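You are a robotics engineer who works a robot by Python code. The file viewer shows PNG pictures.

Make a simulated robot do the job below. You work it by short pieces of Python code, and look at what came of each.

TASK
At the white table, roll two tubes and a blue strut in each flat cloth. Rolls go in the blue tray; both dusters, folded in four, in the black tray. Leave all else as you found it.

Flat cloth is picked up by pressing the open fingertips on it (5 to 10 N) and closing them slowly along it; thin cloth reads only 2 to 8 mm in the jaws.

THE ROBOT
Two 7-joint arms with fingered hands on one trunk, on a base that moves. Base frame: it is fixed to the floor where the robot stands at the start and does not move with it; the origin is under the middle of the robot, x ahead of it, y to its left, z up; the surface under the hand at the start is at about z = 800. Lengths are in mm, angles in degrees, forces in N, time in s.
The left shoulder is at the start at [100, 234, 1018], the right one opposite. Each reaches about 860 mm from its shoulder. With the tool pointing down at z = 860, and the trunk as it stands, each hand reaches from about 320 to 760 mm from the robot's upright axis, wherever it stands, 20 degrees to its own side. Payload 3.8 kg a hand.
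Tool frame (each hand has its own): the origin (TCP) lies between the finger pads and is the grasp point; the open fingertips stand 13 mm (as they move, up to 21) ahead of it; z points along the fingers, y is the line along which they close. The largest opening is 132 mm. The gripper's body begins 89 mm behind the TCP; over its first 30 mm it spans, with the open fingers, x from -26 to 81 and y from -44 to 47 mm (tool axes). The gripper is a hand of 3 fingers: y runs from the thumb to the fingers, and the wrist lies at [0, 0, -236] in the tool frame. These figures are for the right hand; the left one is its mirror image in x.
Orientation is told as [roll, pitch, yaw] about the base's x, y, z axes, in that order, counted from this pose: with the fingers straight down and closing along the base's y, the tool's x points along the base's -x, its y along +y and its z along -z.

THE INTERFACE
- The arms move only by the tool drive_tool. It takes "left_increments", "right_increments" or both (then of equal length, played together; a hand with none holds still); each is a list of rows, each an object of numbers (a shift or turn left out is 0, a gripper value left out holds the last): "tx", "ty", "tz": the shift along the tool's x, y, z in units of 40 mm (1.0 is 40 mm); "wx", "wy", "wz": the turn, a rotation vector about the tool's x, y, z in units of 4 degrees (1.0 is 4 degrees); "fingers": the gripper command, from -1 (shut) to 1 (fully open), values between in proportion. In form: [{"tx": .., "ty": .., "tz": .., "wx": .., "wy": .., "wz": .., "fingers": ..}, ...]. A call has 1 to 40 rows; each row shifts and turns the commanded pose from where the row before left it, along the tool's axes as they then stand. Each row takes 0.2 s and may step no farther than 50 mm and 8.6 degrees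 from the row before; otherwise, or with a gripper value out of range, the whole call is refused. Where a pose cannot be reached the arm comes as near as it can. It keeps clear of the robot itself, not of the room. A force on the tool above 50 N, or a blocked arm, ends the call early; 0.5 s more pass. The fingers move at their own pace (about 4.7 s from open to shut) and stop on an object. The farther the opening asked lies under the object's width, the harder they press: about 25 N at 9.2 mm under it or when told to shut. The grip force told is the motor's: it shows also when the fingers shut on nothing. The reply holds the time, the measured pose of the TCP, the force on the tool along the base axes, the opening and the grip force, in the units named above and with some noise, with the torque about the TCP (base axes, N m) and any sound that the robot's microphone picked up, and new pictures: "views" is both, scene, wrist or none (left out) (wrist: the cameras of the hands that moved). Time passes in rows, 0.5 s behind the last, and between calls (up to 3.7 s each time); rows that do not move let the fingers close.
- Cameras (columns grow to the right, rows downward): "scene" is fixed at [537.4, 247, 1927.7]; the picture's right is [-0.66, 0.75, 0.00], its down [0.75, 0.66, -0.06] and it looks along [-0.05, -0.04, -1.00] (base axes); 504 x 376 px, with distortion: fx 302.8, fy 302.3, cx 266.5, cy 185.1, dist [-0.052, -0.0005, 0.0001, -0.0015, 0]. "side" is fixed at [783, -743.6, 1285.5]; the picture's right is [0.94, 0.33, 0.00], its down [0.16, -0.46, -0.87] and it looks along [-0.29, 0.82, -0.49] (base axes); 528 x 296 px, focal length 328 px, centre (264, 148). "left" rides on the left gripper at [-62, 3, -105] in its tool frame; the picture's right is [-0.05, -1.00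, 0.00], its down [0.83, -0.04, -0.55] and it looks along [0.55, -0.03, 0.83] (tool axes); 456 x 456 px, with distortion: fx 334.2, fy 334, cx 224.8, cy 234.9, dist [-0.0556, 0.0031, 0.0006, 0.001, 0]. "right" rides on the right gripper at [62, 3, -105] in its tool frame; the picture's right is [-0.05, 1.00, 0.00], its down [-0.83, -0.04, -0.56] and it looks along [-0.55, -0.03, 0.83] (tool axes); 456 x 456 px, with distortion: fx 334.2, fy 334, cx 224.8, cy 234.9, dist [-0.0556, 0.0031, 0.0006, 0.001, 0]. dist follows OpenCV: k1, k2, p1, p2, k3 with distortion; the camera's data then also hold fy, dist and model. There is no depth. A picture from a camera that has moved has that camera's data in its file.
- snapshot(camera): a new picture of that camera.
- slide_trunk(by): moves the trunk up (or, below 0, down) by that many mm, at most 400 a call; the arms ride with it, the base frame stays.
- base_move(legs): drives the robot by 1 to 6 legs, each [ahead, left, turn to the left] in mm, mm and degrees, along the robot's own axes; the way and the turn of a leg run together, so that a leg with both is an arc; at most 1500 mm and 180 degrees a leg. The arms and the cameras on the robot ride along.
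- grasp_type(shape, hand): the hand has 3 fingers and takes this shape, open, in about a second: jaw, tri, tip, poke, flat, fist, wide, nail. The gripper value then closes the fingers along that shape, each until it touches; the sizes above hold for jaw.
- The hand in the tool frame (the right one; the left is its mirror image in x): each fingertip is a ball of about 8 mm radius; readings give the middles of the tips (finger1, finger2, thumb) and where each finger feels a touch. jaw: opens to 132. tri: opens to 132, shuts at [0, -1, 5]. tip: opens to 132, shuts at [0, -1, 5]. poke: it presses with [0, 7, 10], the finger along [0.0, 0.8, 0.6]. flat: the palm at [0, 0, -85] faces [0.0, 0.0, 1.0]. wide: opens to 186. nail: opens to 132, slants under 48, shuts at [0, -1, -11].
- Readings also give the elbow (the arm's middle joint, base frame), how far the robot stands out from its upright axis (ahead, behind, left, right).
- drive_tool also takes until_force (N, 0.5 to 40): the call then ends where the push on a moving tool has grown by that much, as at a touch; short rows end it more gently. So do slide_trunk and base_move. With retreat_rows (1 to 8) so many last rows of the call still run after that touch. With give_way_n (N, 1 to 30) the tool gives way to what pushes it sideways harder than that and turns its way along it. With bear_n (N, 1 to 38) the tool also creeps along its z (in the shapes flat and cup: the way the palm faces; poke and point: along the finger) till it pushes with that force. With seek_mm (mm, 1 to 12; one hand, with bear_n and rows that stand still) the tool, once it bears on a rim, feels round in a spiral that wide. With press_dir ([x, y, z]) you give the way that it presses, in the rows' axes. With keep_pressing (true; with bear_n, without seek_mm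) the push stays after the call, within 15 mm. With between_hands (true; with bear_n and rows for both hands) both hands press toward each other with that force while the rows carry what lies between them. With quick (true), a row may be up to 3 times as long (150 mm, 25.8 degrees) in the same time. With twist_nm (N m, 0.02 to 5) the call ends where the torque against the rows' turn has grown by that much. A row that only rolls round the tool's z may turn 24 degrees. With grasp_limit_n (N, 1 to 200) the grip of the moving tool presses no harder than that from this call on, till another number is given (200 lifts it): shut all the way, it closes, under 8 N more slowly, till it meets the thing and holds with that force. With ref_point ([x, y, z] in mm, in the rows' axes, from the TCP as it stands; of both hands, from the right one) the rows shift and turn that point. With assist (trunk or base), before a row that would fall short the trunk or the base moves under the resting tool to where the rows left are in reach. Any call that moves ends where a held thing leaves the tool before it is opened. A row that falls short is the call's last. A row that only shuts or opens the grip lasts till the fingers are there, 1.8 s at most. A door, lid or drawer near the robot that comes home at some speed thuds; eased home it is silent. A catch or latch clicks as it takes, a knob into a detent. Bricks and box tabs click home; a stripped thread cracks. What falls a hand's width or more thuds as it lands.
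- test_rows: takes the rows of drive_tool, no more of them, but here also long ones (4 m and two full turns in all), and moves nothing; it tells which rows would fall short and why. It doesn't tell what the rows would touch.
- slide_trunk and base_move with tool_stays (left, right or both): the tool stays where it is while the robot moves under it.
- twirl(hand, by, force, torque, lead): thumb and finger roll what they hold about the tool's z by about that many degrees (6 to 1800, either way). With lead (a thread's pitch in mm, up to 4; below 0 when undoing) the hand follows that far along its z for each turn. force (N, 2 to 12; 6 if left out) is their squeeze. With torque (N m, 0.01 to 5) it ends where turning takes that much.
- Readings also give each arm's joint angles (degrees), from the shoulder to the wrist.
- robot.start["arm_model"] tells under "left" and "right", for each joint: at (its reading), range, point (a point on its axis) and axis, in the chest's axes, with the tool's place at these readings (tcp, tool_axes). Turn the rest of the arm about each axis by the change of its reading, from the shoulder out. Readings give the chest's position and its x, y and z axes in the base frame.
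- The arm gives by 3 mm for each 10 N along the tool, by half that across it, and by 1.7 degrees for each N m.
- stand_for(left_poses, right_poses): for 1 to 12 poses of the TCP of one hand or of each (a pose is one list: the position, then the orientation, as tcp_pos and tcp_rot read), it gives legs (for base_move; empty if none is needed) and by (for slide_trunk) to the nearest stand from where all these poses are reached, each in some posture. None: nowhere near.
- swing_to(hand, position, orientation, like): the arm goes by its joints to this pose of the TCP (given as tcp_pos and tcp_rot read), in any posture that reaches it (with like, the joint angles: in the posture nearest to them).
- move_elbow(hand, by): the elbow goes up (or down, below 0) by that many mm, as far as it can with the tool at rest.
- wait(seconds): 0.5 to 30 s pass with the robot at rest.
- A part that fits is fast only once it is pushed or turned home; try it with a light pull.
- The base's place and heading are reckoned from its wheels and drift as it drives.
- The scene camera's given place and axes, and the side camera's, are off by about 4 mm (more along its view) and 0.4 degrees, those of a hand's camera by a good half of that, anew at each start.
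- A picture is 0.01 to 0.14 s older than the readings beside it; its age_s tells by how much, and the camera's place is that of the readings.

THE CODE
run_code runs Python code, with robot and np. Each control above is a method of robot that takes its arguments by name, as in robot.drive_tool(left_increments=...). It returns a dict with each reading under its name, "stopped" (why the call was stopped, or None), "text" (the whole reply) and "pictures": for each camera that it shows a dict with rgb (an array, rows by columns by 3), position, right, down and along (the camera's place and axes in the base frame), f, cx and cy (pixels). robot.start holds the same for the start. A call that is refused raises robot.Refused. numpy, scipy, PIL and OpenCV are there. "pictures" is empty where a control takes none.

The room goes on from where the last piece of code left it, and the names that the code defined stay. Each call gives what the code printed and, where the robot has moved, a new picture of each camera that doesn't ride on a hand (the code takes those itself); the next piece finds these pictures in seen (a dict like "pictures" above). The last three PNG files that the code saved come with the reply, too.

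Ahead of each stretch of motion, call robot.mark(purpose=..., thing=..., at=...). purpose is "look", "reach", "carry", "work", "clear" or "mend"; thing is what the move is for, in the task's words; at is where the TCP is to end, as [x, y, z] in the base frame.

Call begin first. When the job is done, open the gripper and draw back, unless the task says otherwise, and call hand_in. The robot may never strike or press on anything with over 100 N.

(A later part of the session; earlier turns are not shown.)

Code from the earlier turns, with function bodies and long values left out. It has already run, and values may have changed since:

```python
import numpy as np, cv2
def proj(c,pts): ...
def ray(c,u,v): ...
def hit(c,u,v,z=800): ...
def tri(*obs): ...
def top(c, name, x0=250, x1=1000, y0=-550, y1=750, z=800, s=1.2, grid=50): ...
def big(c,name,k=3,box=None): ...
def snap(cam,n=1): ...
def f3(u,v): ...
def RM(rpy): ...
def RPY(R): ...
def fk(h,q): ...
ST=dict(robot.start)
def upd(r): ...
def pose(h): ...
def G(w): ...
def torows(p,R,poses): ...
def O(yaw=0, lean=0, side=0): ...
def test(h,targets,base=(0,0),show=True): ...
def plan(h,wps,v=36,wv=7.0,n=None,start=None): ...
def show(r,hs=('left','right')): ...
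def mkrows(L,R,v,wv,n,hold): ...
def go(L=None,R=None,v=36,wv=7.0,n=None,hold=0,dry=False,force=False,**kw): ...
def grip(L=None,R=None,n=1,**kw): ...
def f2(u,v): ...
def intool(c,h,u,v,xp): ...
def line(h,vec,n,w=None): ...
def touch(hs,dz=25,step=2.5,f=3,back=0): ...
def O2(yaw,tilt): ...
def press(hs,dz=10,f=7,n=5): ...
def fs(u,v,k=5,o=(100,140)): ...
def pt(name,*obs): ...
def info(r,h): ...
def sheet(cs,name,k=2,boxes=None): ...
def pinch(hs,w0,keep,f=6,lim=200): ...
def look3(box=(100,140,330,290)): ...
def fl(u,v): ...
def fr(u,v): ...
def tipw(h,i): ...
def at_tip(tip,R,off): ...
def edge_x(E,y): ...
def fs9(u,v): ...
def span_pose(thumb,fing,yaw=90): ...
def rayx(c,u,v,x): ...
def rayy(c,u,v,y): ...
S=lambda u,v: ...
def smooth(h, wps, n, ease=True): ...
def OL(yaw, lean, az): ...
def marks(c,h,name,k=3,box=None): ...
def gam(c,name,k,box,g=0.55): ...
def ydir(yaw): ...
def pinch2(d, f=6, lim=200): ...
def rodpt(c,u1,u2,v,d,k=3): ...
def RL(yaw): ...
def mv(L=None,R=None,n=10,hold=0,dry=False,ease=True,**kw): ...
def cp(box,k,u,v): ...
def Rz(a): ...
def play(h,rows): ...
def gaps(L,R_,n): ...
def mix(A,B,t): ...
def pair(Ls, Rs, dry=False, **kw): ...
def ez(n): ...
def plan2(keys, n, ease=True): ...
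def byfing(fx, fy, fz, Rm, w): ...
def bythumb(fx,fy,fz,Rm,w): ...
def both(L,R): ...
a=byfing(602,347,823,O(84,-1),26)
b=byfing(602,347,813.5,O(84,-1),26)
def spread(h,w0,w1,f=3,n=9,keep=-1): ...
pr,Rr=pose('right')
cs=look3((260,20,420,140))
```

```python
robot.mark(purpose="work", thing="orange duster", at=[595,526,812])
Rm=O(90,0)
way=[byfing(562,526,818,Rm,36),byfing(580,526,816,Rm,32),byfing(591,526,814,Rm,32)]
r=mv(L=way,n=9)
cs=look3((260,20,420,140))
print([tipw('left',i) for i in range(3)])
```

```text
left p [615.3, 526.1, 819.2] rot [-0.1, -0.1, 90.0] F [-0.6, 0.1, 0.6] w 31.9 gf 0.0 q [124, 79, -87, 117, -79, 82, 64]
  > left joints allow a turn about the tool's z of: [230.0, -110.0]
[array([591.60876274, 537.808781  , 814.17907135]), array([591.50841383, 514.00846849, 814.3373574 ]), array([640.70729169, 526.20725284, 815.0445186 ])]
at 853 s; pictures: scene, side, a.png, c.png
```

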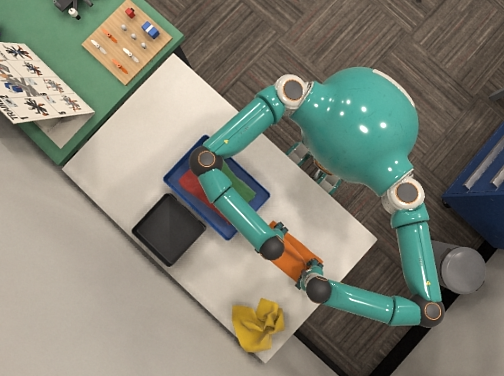

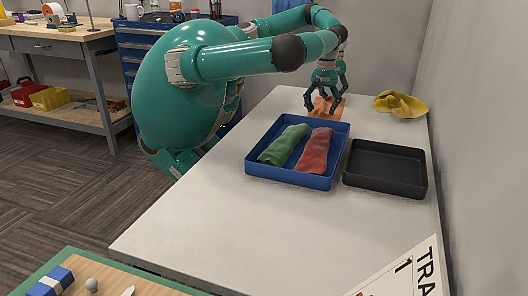

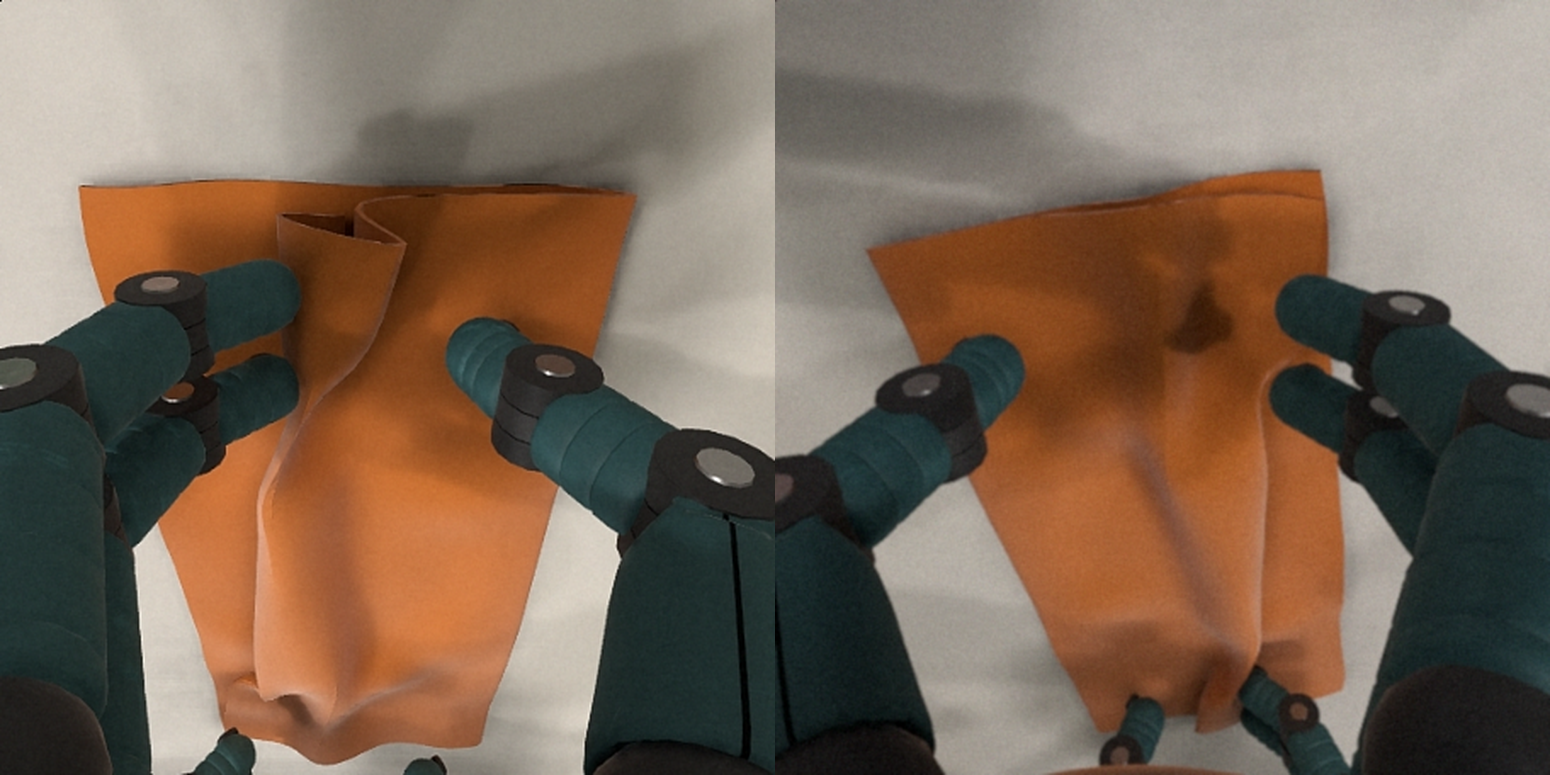

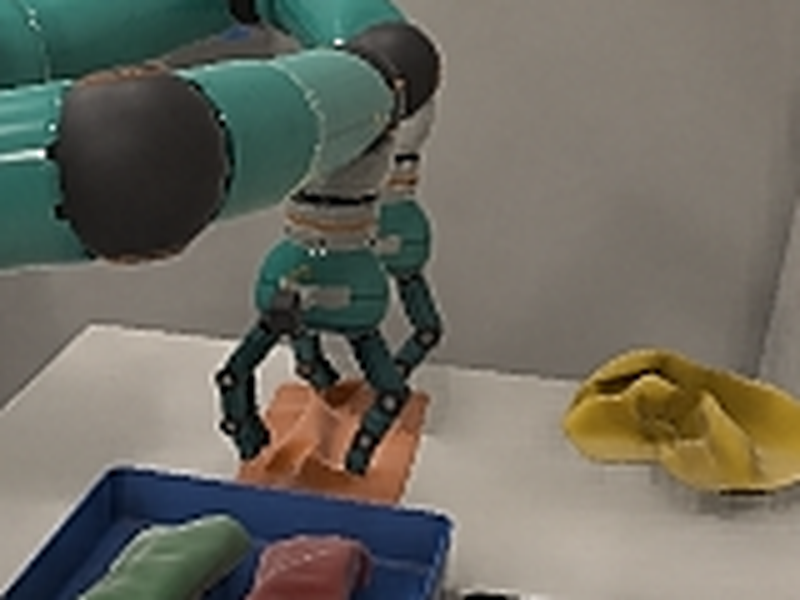

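```python
pt('apex',(cs[0],*fl(403,244)),(cs[1],*fr(1202,732)))
for nm,uv in dict(front=(280,216),A=(352,215),valley=(358,207),apex=(403,244),C=(80,186),fold=(636,196)).items():
    print(nm,[np.round(hit(cs[0],*fl(*uv),z),1) for z in (802,812,822)])
gam(cs[0],'a.png',8,(130,90,280,240),0.7)
gam(cs[1],'b.png',6,(170,300,350,456),0.7)
```

```text
apex [619.3 551.9 813. ] [1.1 1.1]
front [array([592.3, 553.1, 802. ]), array([594., 556., 812.]), array([595.6, 558.9, 822. ])]
A [array([607.6, 554. , 802. ]), array([608. , 556.9, 812. ]), array([608.4, 559.7, 822. ])]
valley [array([608.8, 555.8, 802. ]), array([609.1, 558.5, 812. ]), array([609.4, 561.1, 822. ])]
apex [array([618.8, 548.3, 802. ]), array([618.3, 551.6, 812. ]), array([617.7, 554.9, 822. ])]
C [array([550.5, 557.9, 802. ]), array([555.6, 560.4, 812. ]), array([560.7, 562.9, 822. ])]
fold [array([666.9, 561.5, 802. ]), array([662.4, 563.7, 812. ]), array([657.9, 565.9, 822. ])]
at 853 s; pictures: a.png, b.png
```

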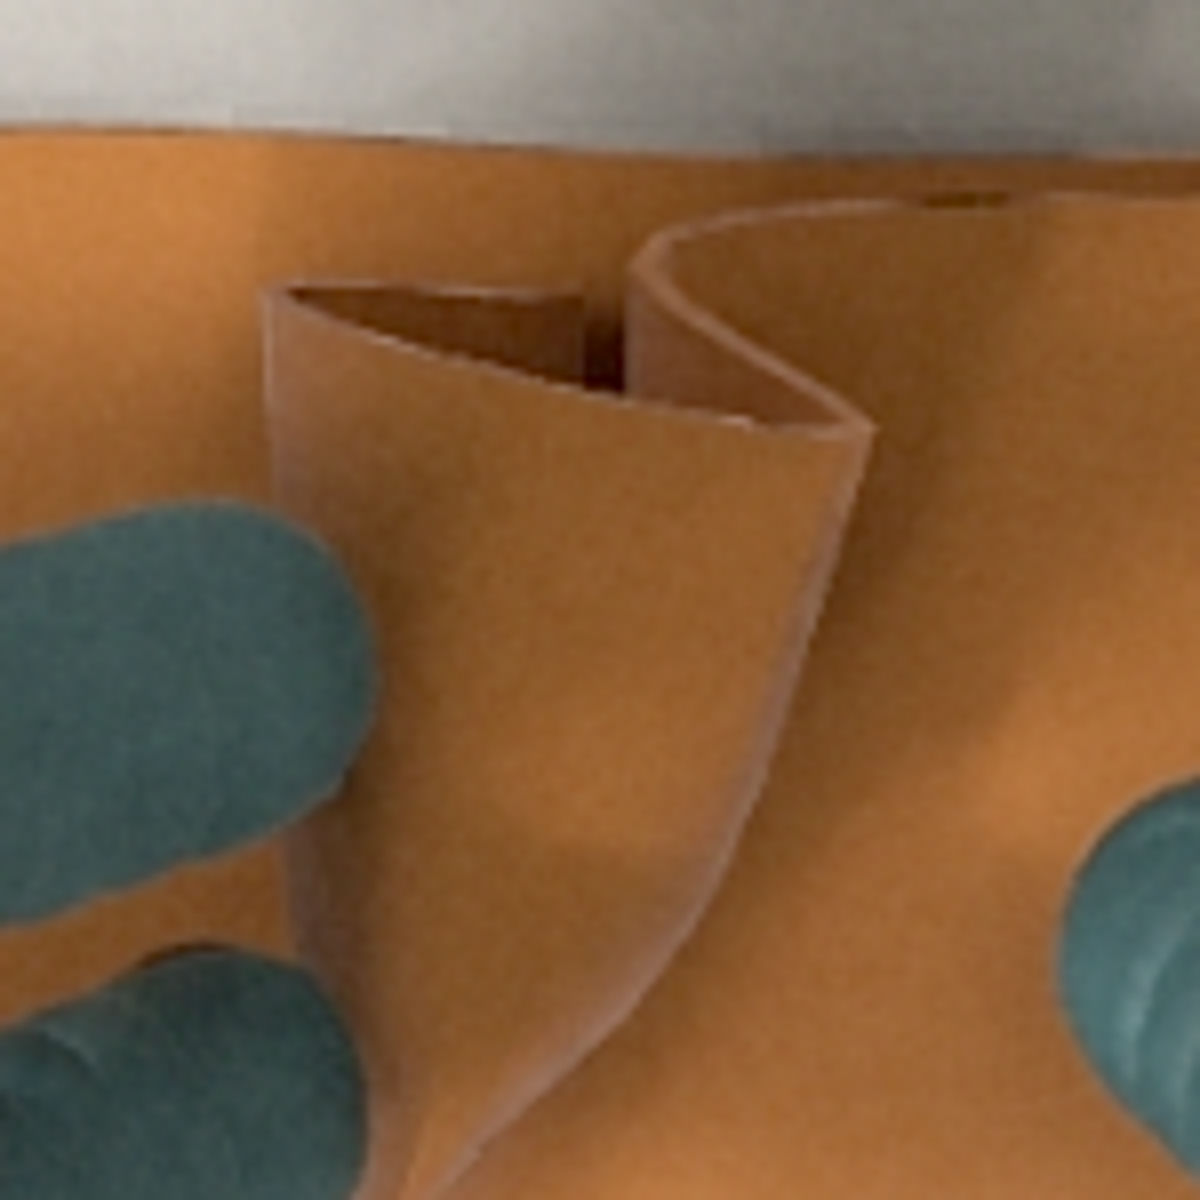

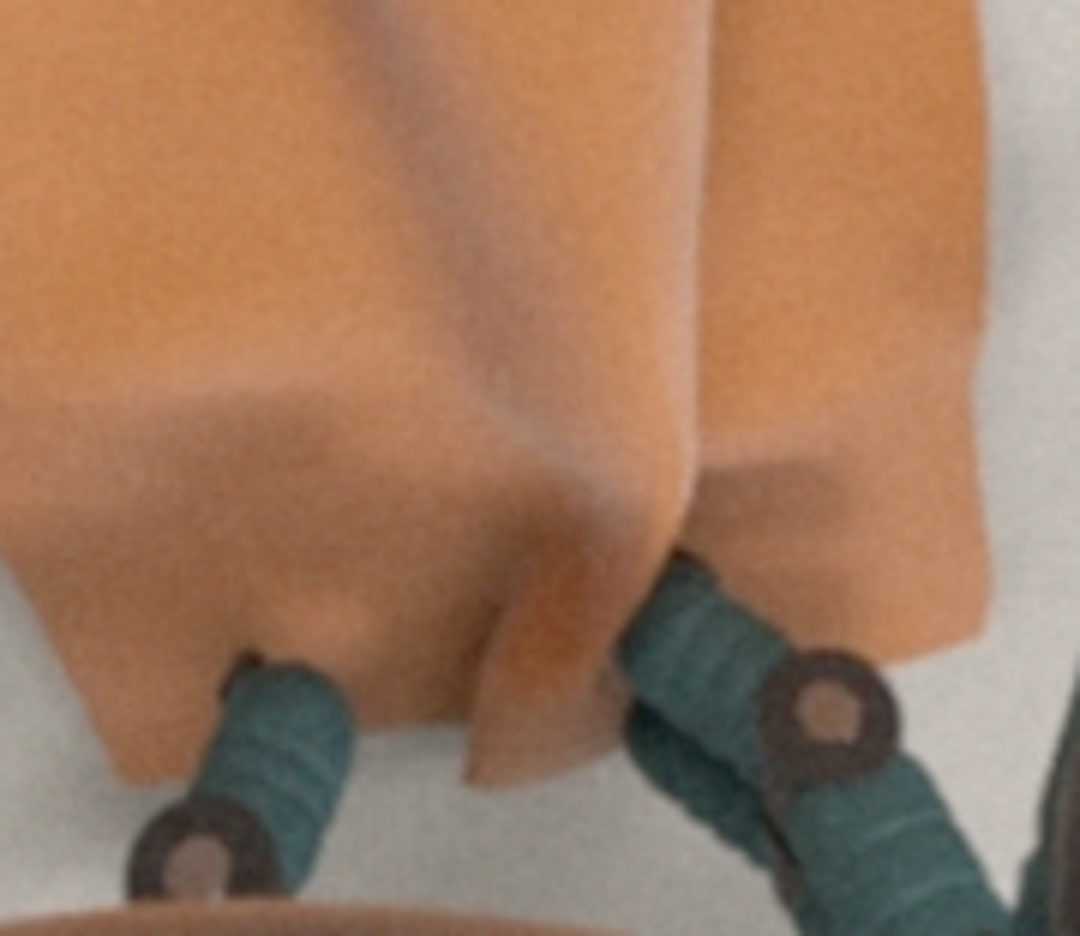

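```python
Rm=O(90,-8)
way=[bythumb(636,530,811.5,Rm,32),bythumb(610,531,811,Rm,32),bythumb(578,531,811,Rm,32)]
r=mv(L=way,n=12)
print([tipw('left',i) for i in range(3)])
cs=look3((260,20,420,140))
```

```text
left p [554.2, 531.1, 818.3] rot [8.0, 0.1, 90.2] F [-0.2, -0.1, 0.8] w 31.9 gf 0.1 q [125, 83, -88, 123, -72, 84, 66]
  > left joints allow a turn about the tool's z of: [240.0, -110.0]
[array([529.994098  , 542.71267364, 816.62664432]), array([530.00598233, 518.91297634, 816.88015374]), array([578.76783005, 531.27232986, 810.60571453])]
at 855 s; pictures: scene, side, a.png, c.png
```

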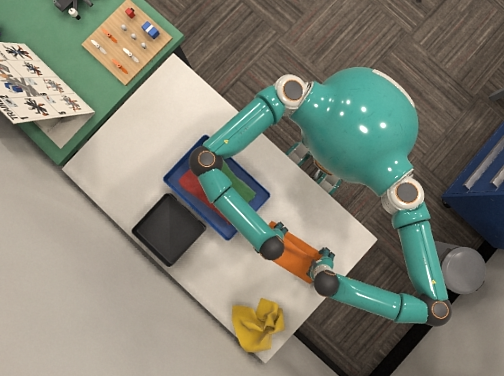

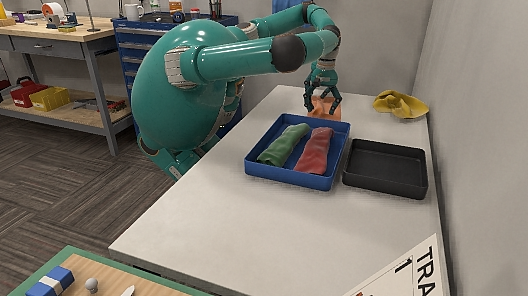

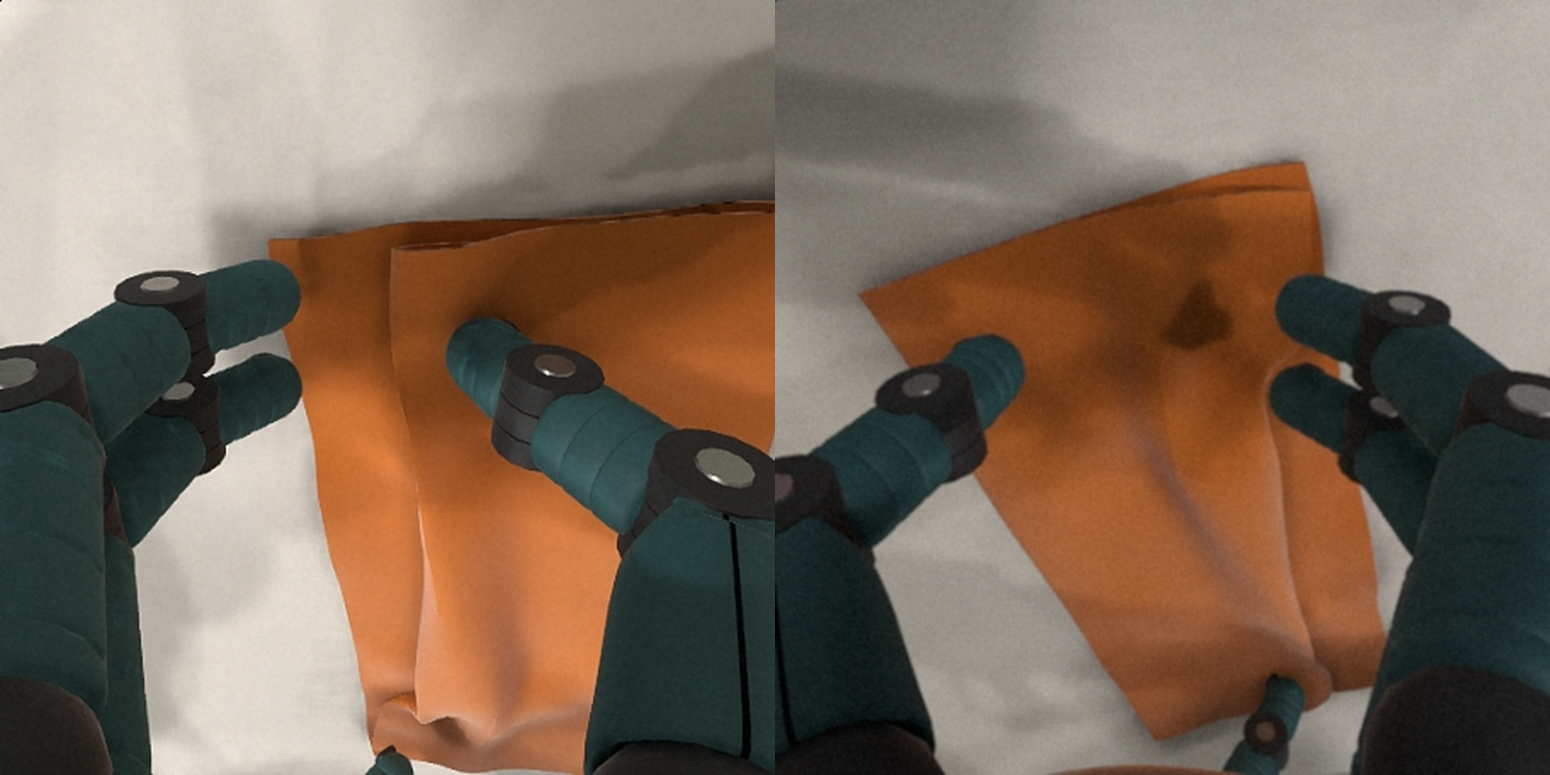

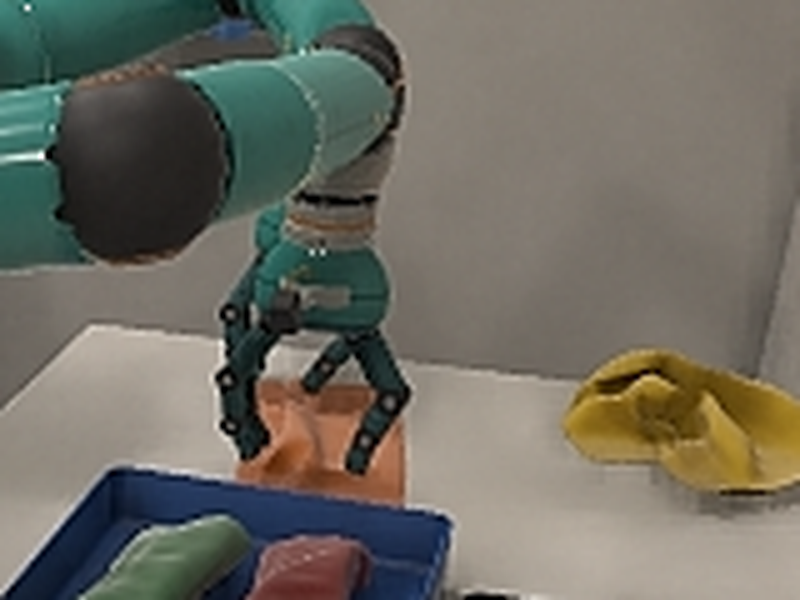

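```python
robot.mark(purpose="reach", thing="orange duster", at=[612,435,820])
pl,Rl=pose('left')
L=[(pl+np.array([0,5,40.]),O(90,-4),32),(np.array([600,640,920.]),O(88,3),32)]
R=[(np.array([608,365,870.]),O(60,0),50),(np.array([606,432,872.]),O(6,0),44)]
print(both(L,R))
r=mv(L=L,R=R,n=14)
cs=look3((260,20,420,140))
top(cs[1],'b.png',500,720,290,580,806,4,10)
```

```text
['every row is in reach', 'left fingertips at the last pose, as now bent (base frame): [[577.0, 653.0, 914.0], [576.0, 629.0, 914.0], [626.0, 639.0, 917.0]]']
left p [600.4, 640.0, 920.0] rot [-2.8, -0.2, 87.8] F [-0.2, 0.0, 0.7] w 31.9 gf 0.1 q [130, 98, -80, 115, -72, 94, 44]
right p [605.4, 432.4, 871.9] rot [0.0, 0.0, 6.1] F [0.3, -0.1, -0.4] w 44.1 gf 0.0 q [142, 26, -88, 81, 112, -83, -13]
  > left joints allow a turn about the tool's z of: [210.0, -130.0]
  > right joints allow a turn about the tool's z of: [210.0, -160.0]
at 859 s; pictures: scene, side, a.png, c.png, b.png
```

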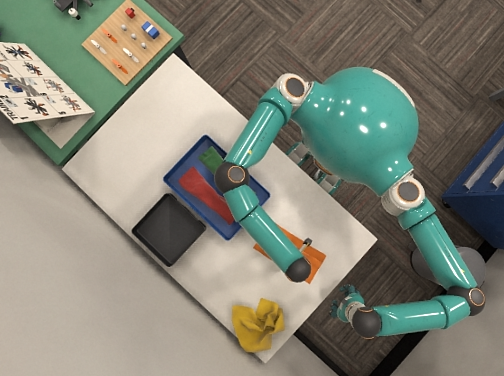

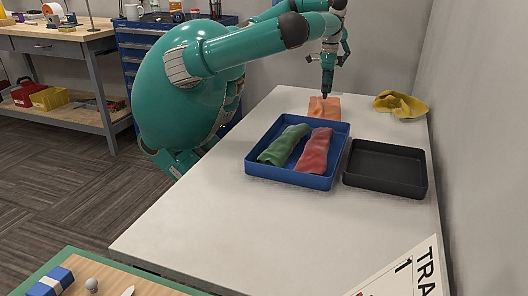

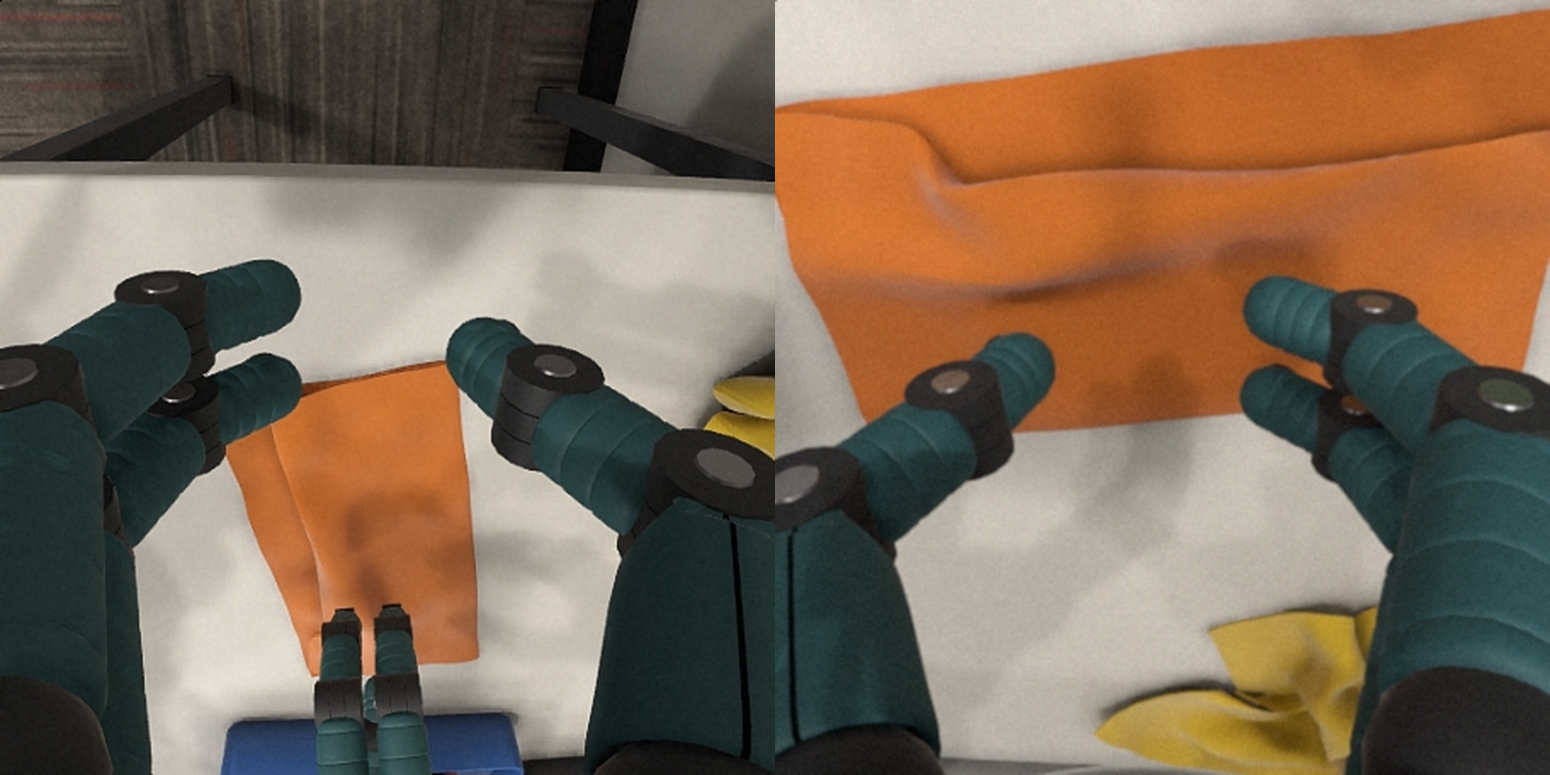

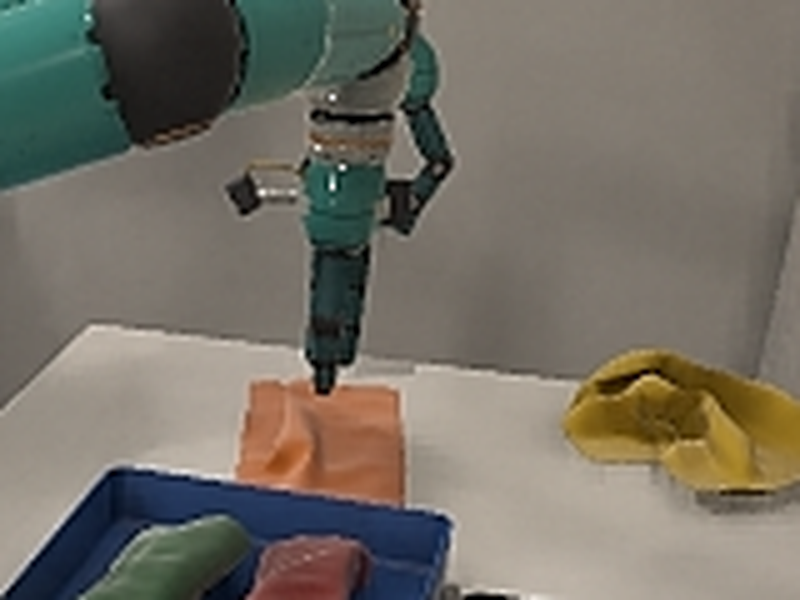

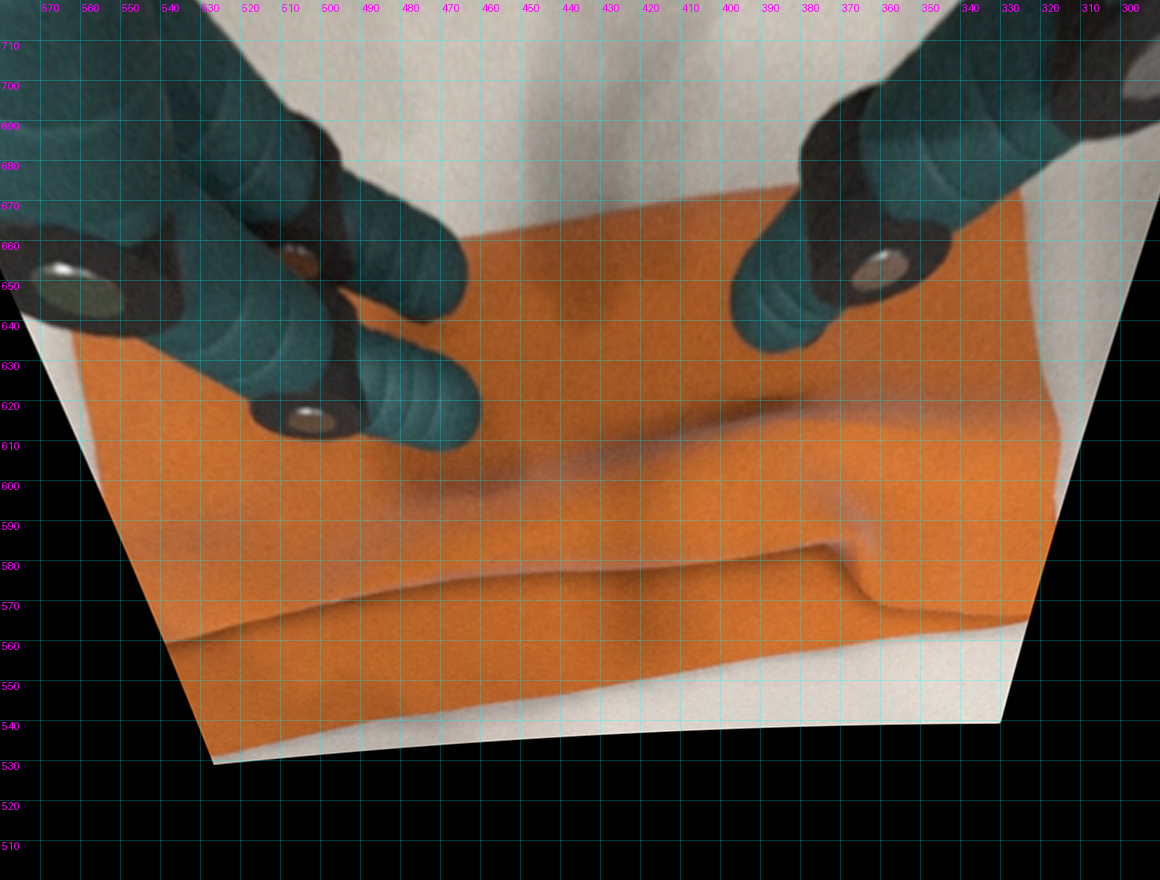

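```python
Rm=O(9.3,0,1.5)
r=mv(R=[(np.array([614.5,438,823.]),Rm,44)],n=7)
r=press(['right'],dz=6,f=6,n=4)
print([tipw('right',i) for i in range(3)])
r=pinch(['right'],44,0)
cs=look3((260,20,420,140))
```

```text
right p [614.9, 437.6, 823.2] rot [1.3, -0.2, 9.4] F [0.2, -0.1, -0.5] w 44.1 gf 0.0 q [137, 24, -91, 81, 108, -78, -16]
  > right joints allow a turn about the tool's z of: [210.0, -150.0]
right p [614.6, 437.9, 818.3] rot [1.1, -0.3, 9.3] F [0.3, -0.7, 7.2] w 42.6 gf 0.0 q [137, 24, -91, 80, 108, -78, -16]
  > right joints allow a turn about the tool's z of: [210.0, -150.0]
None
[array([597.7853458 , 465.82480292, 814.61723122]), array([621.94887591, 469.90249913, 813.74763005]), array([620.04740343, 407.26206682, 813.60395416])]
right p [615.3, 437.5, 818.8] rot [1.4, -0.4, 9.3] F [0.5, -1.1, 6.0] w 1.7 gf 25.0 q [137, 24, -91, 81, 107, -78, -16]
  > right joints allow a turn about the tool's z of: [210.0, -150.0]
   tips [[12.0, 2.3, 4.4], [-11.9, 3.6, 5.6], [0.5, -14.1, 4.5]] touch None t 866.7
at 867 s; pictures: scene, side, a.png, c.png
```

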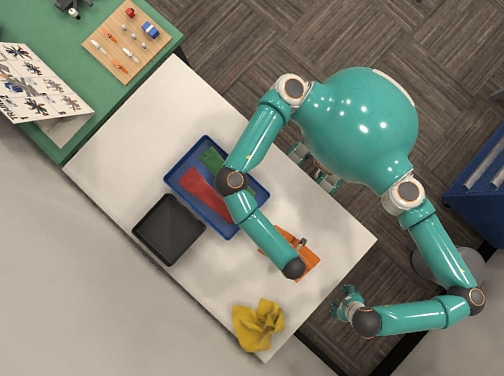

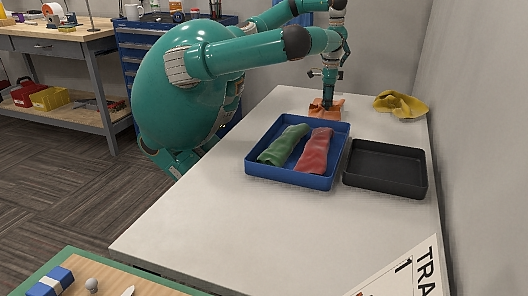

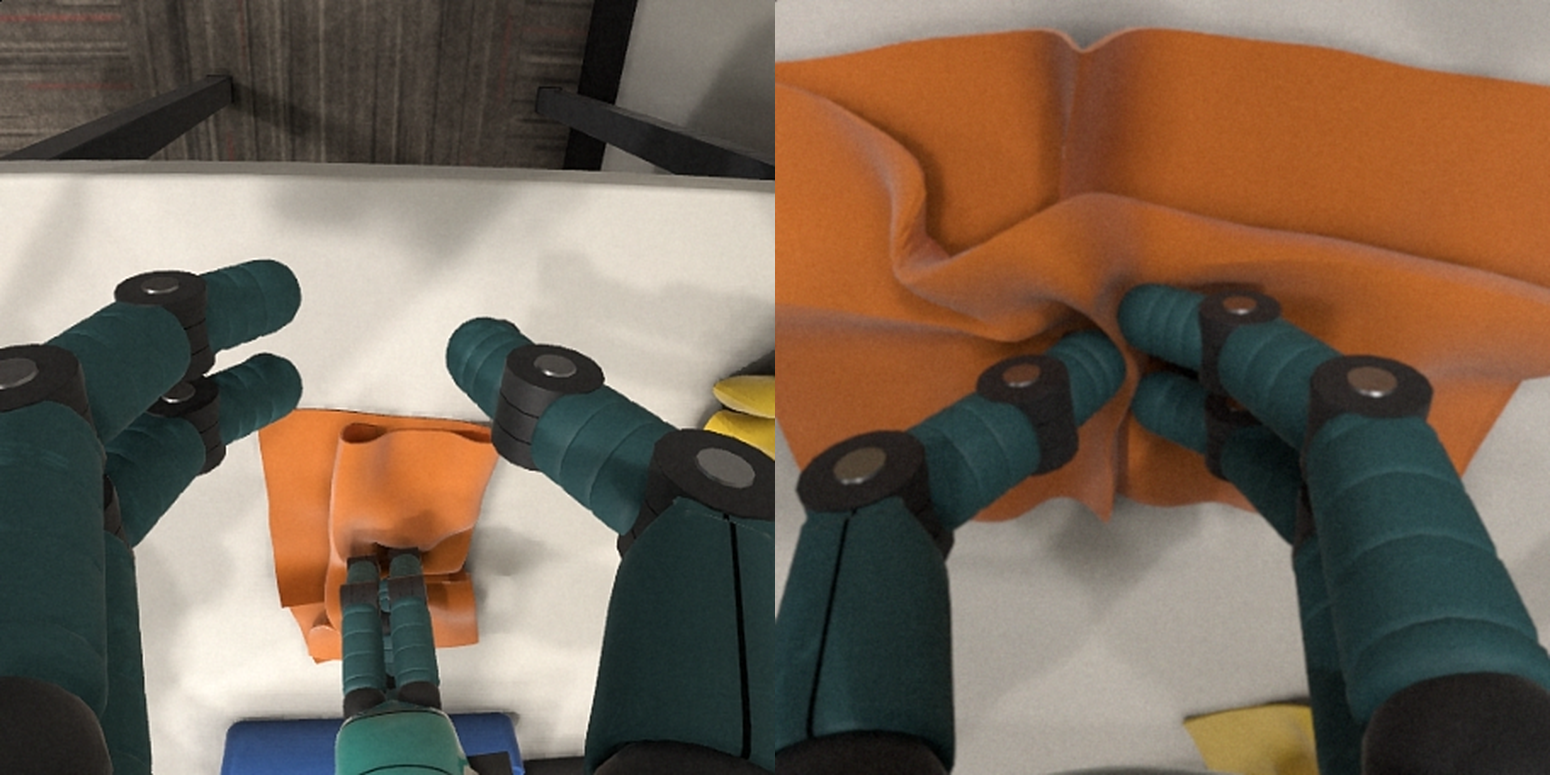

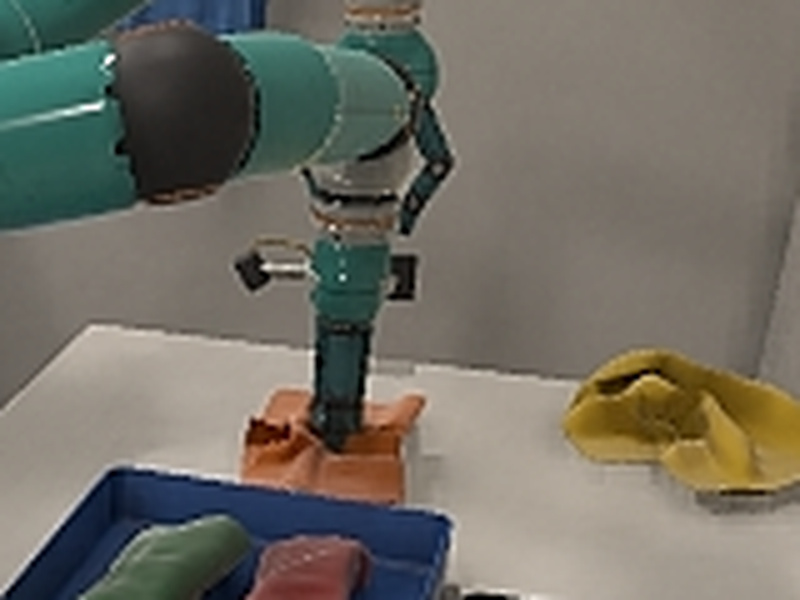

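```python
robot.mark(purpose="work", thing="orange duster", at=[615,437,945])
r=mv(R=[(np.array([615,437.5,945.]),O(9.3,0,0))],n=14,hold=3)
print(ST['right_fingertips'])
cs=look3((270,20,390,120))
```

```text
right p [614.5, 437.5, 942.3] rot [0.0, 0.3, 9.4] F [0.1, 0.1, -1.0] w 1.7 gf 24.7 q [146, 25, -84, 72, 115, -92, -21]
  > right joints allow a turn about the tool's z of: [210.0, -150.0]
[[12.0, 0.9, 3.8], [-11.9, 3.6, 5.6], [0.5, -14.1, 4.5]]
at 871 s; pictures: scene, side, a.png, c.png
```

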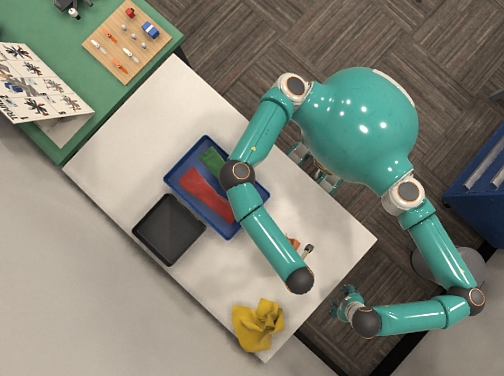

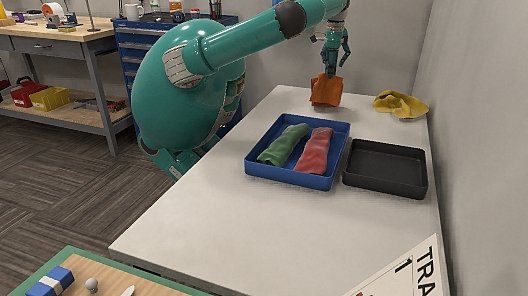

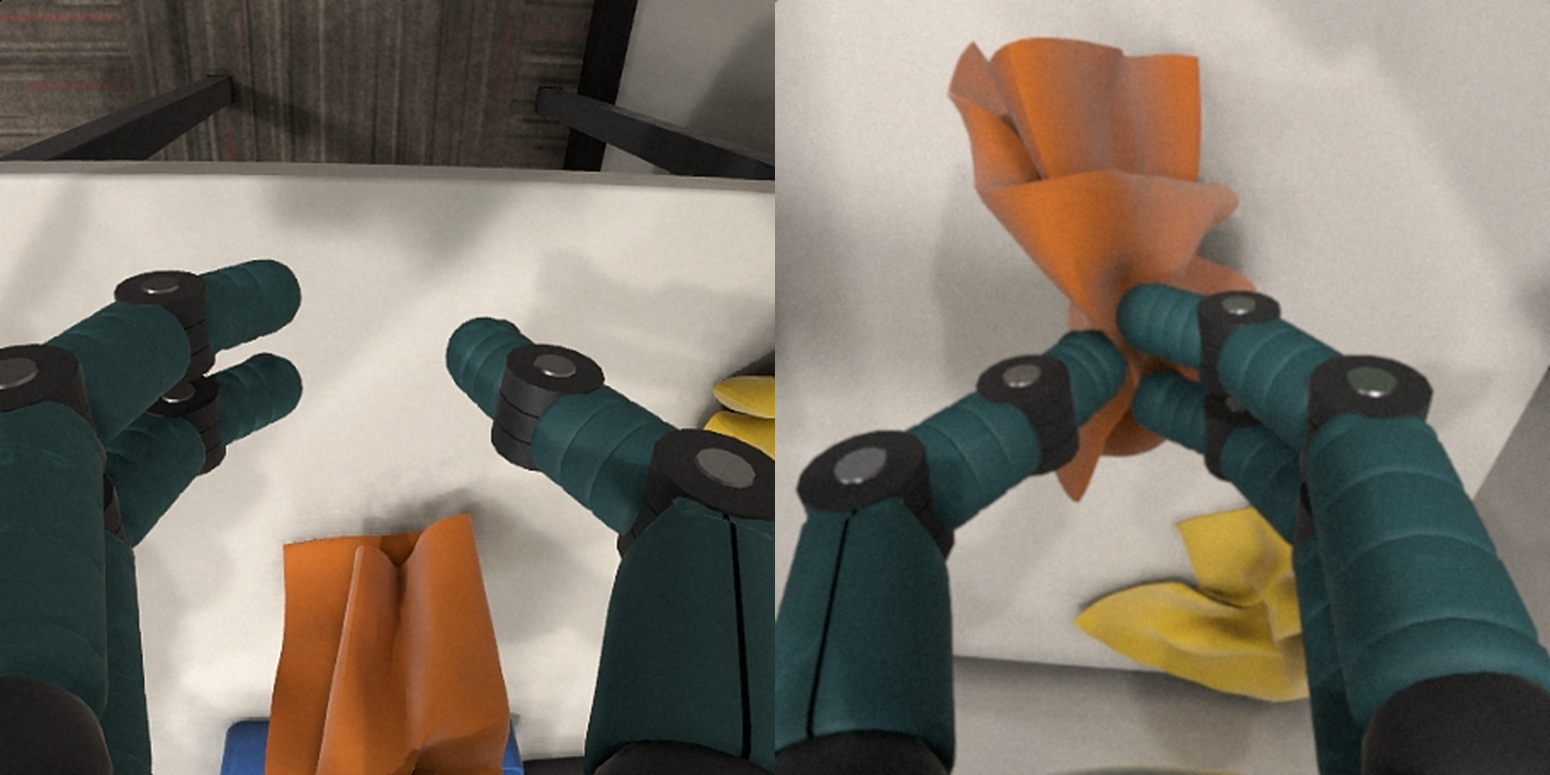

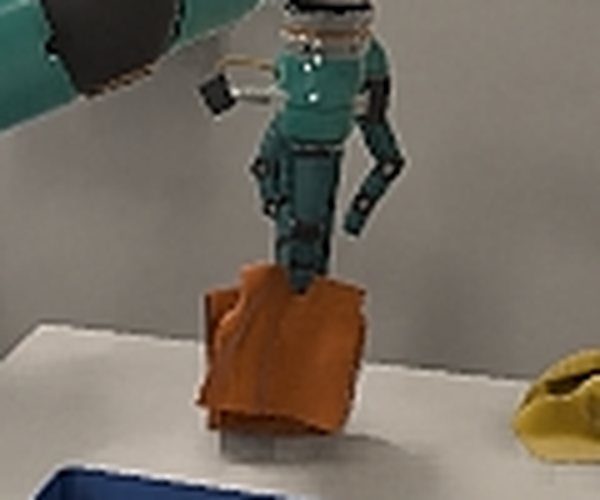

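```python
cl=snap('left',6); cr=snap('right',6)
gam(cl,'a.png',6,(140,280,320,456),0.7)
gam(cr,'b.png',5,(80,0,300,210),0.7)
pt('C',(cl,*fl(285,545)),(cr,*fr(1199,57)))
pt('lobe',(cl,*fl(360,546)),(cr,*fr(1255,287)))
pt('lobe2',(cl,*fl(360,546)),(cr,*fr(1238,200)))
```

```text
C [555.4 446.8 794. ] [3.3 3.3]
lobe [613.5 480.7 836.2] [19.3 19.3]
lobe2 [600.6 468.1 816.5] [5. 5.]
at 871 s; pictures: a.png, b.png
```

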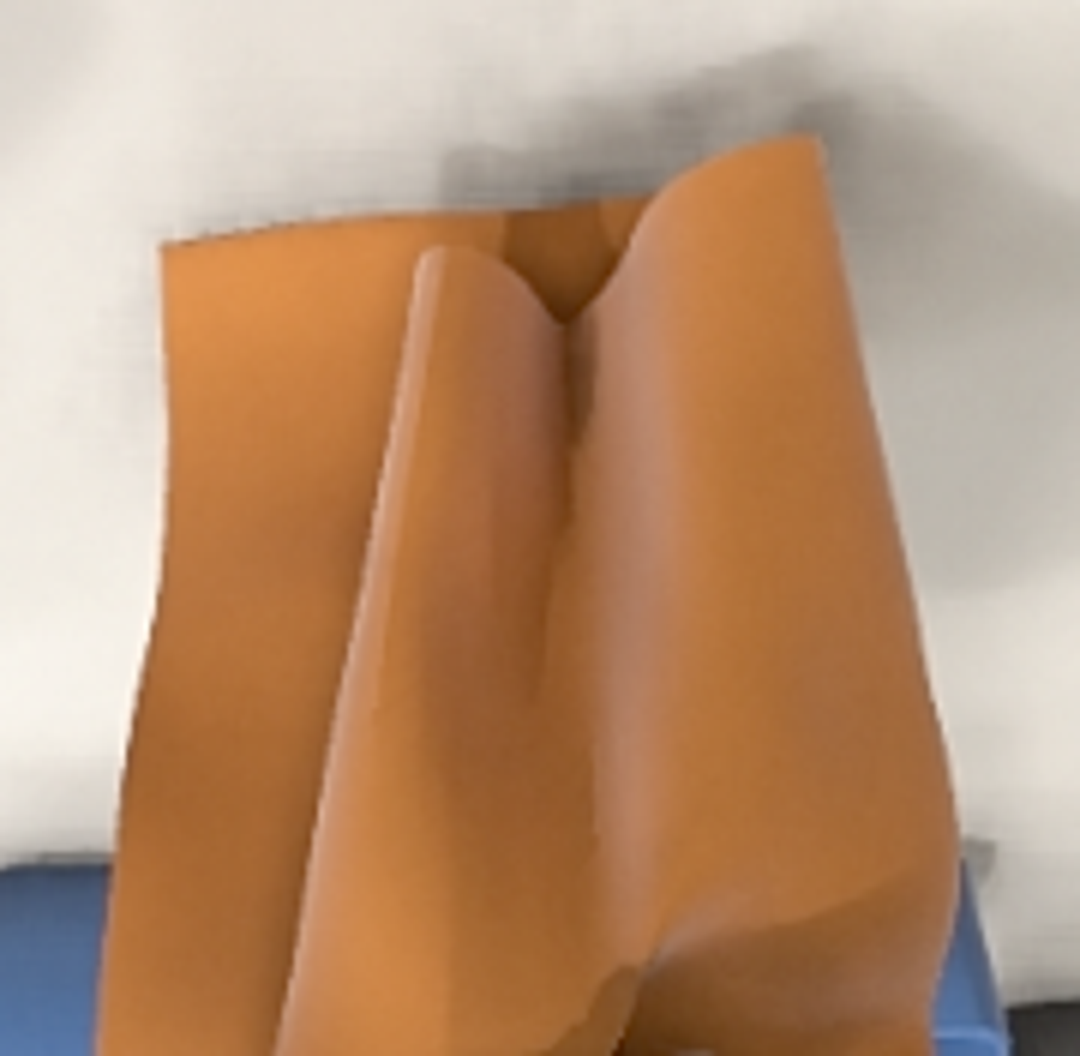

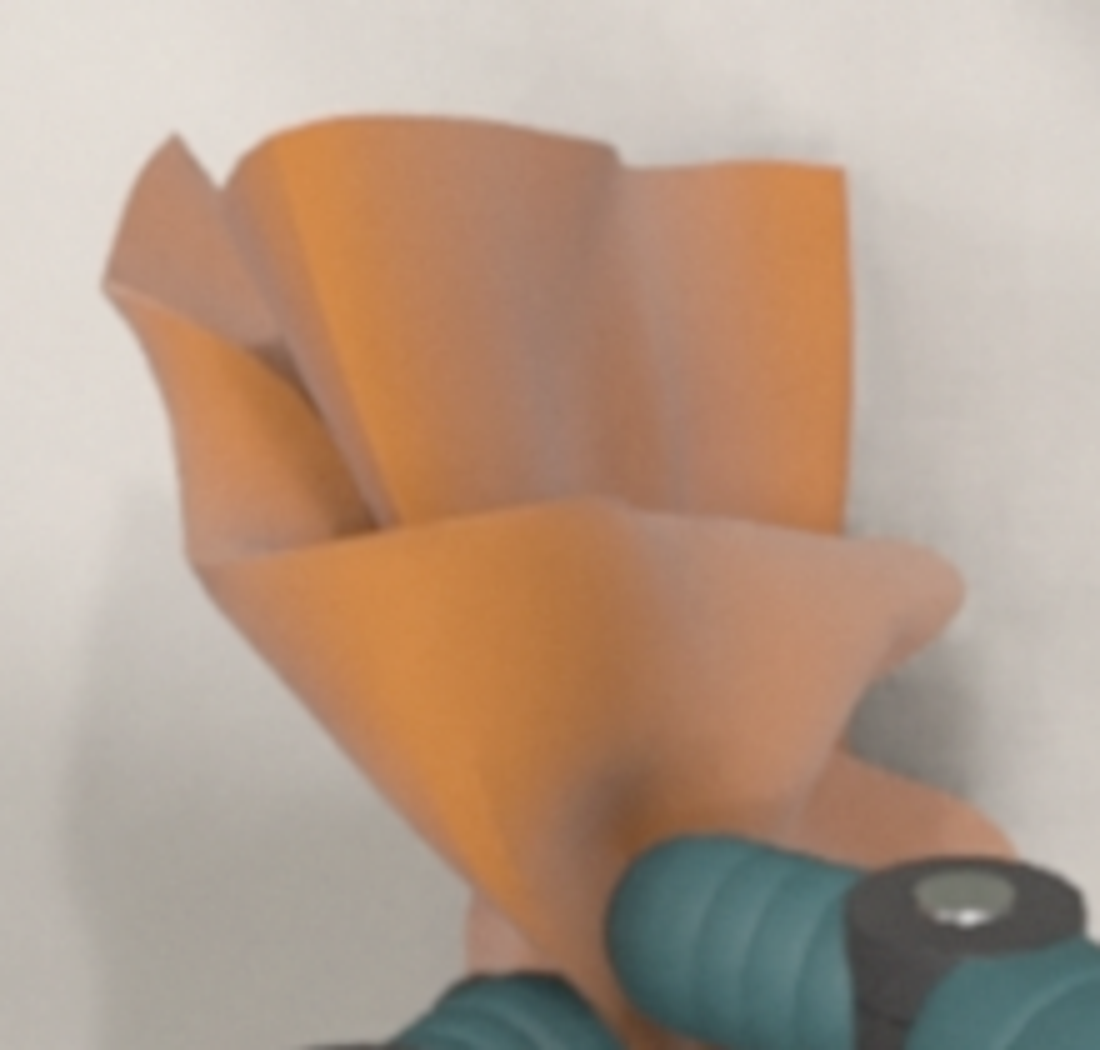

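```python
robot.mark(purpose="mend", thing="orange duster", at=[630,470,905])
R=[(np.array([618,420,1000.]),O(-20,4)),(np.array([622,380,1035.]),O(-81,12))]
L=[(np.array([615,600,925.]),O(90,0,-35),28),(np.array([632,525,925.]),O(90,0,-68),28)]
print(both(L,R))
print(test('left',L+[(np.array([632,430,905.]),O(90,0,-72))],base=(140.4,313.2)) if False else '')
r=mv(L=L,R=R,n=20,hold=3)
cs=look3((270,0,390,120))
```

```text
['every row is in reach', 'left fingertips at the last pose, as now bent (base frame): [[608.0, 525.0, 913.0], [608.0, 516.0, 935.0], [657.0, 521.0, 924.0]]']

left p [631.8, 524.9, 925.3] rot [-0.1, 68.2, 89.9] F [-0.4, -0.2, 0.9] w 27.3 gf 0.1 q [106, 100, -83, 102, -8, 61, -4]
right p [621.9, 379.6, 1035.2] rot [11.9, -1.9, -81.3] F [0.3, 0.1, -0.7] w 1.3 gf 25.2 q [156, 37, -84, 83, 114, -94, 71]
  > left joints allow a turn about the tool's z of: [170.0, -180.0]
  > right joints allow a turn about the tool's z of: [100.0, -240.0]
at 877 s; pictures: scene, side, a.png, c.png
```

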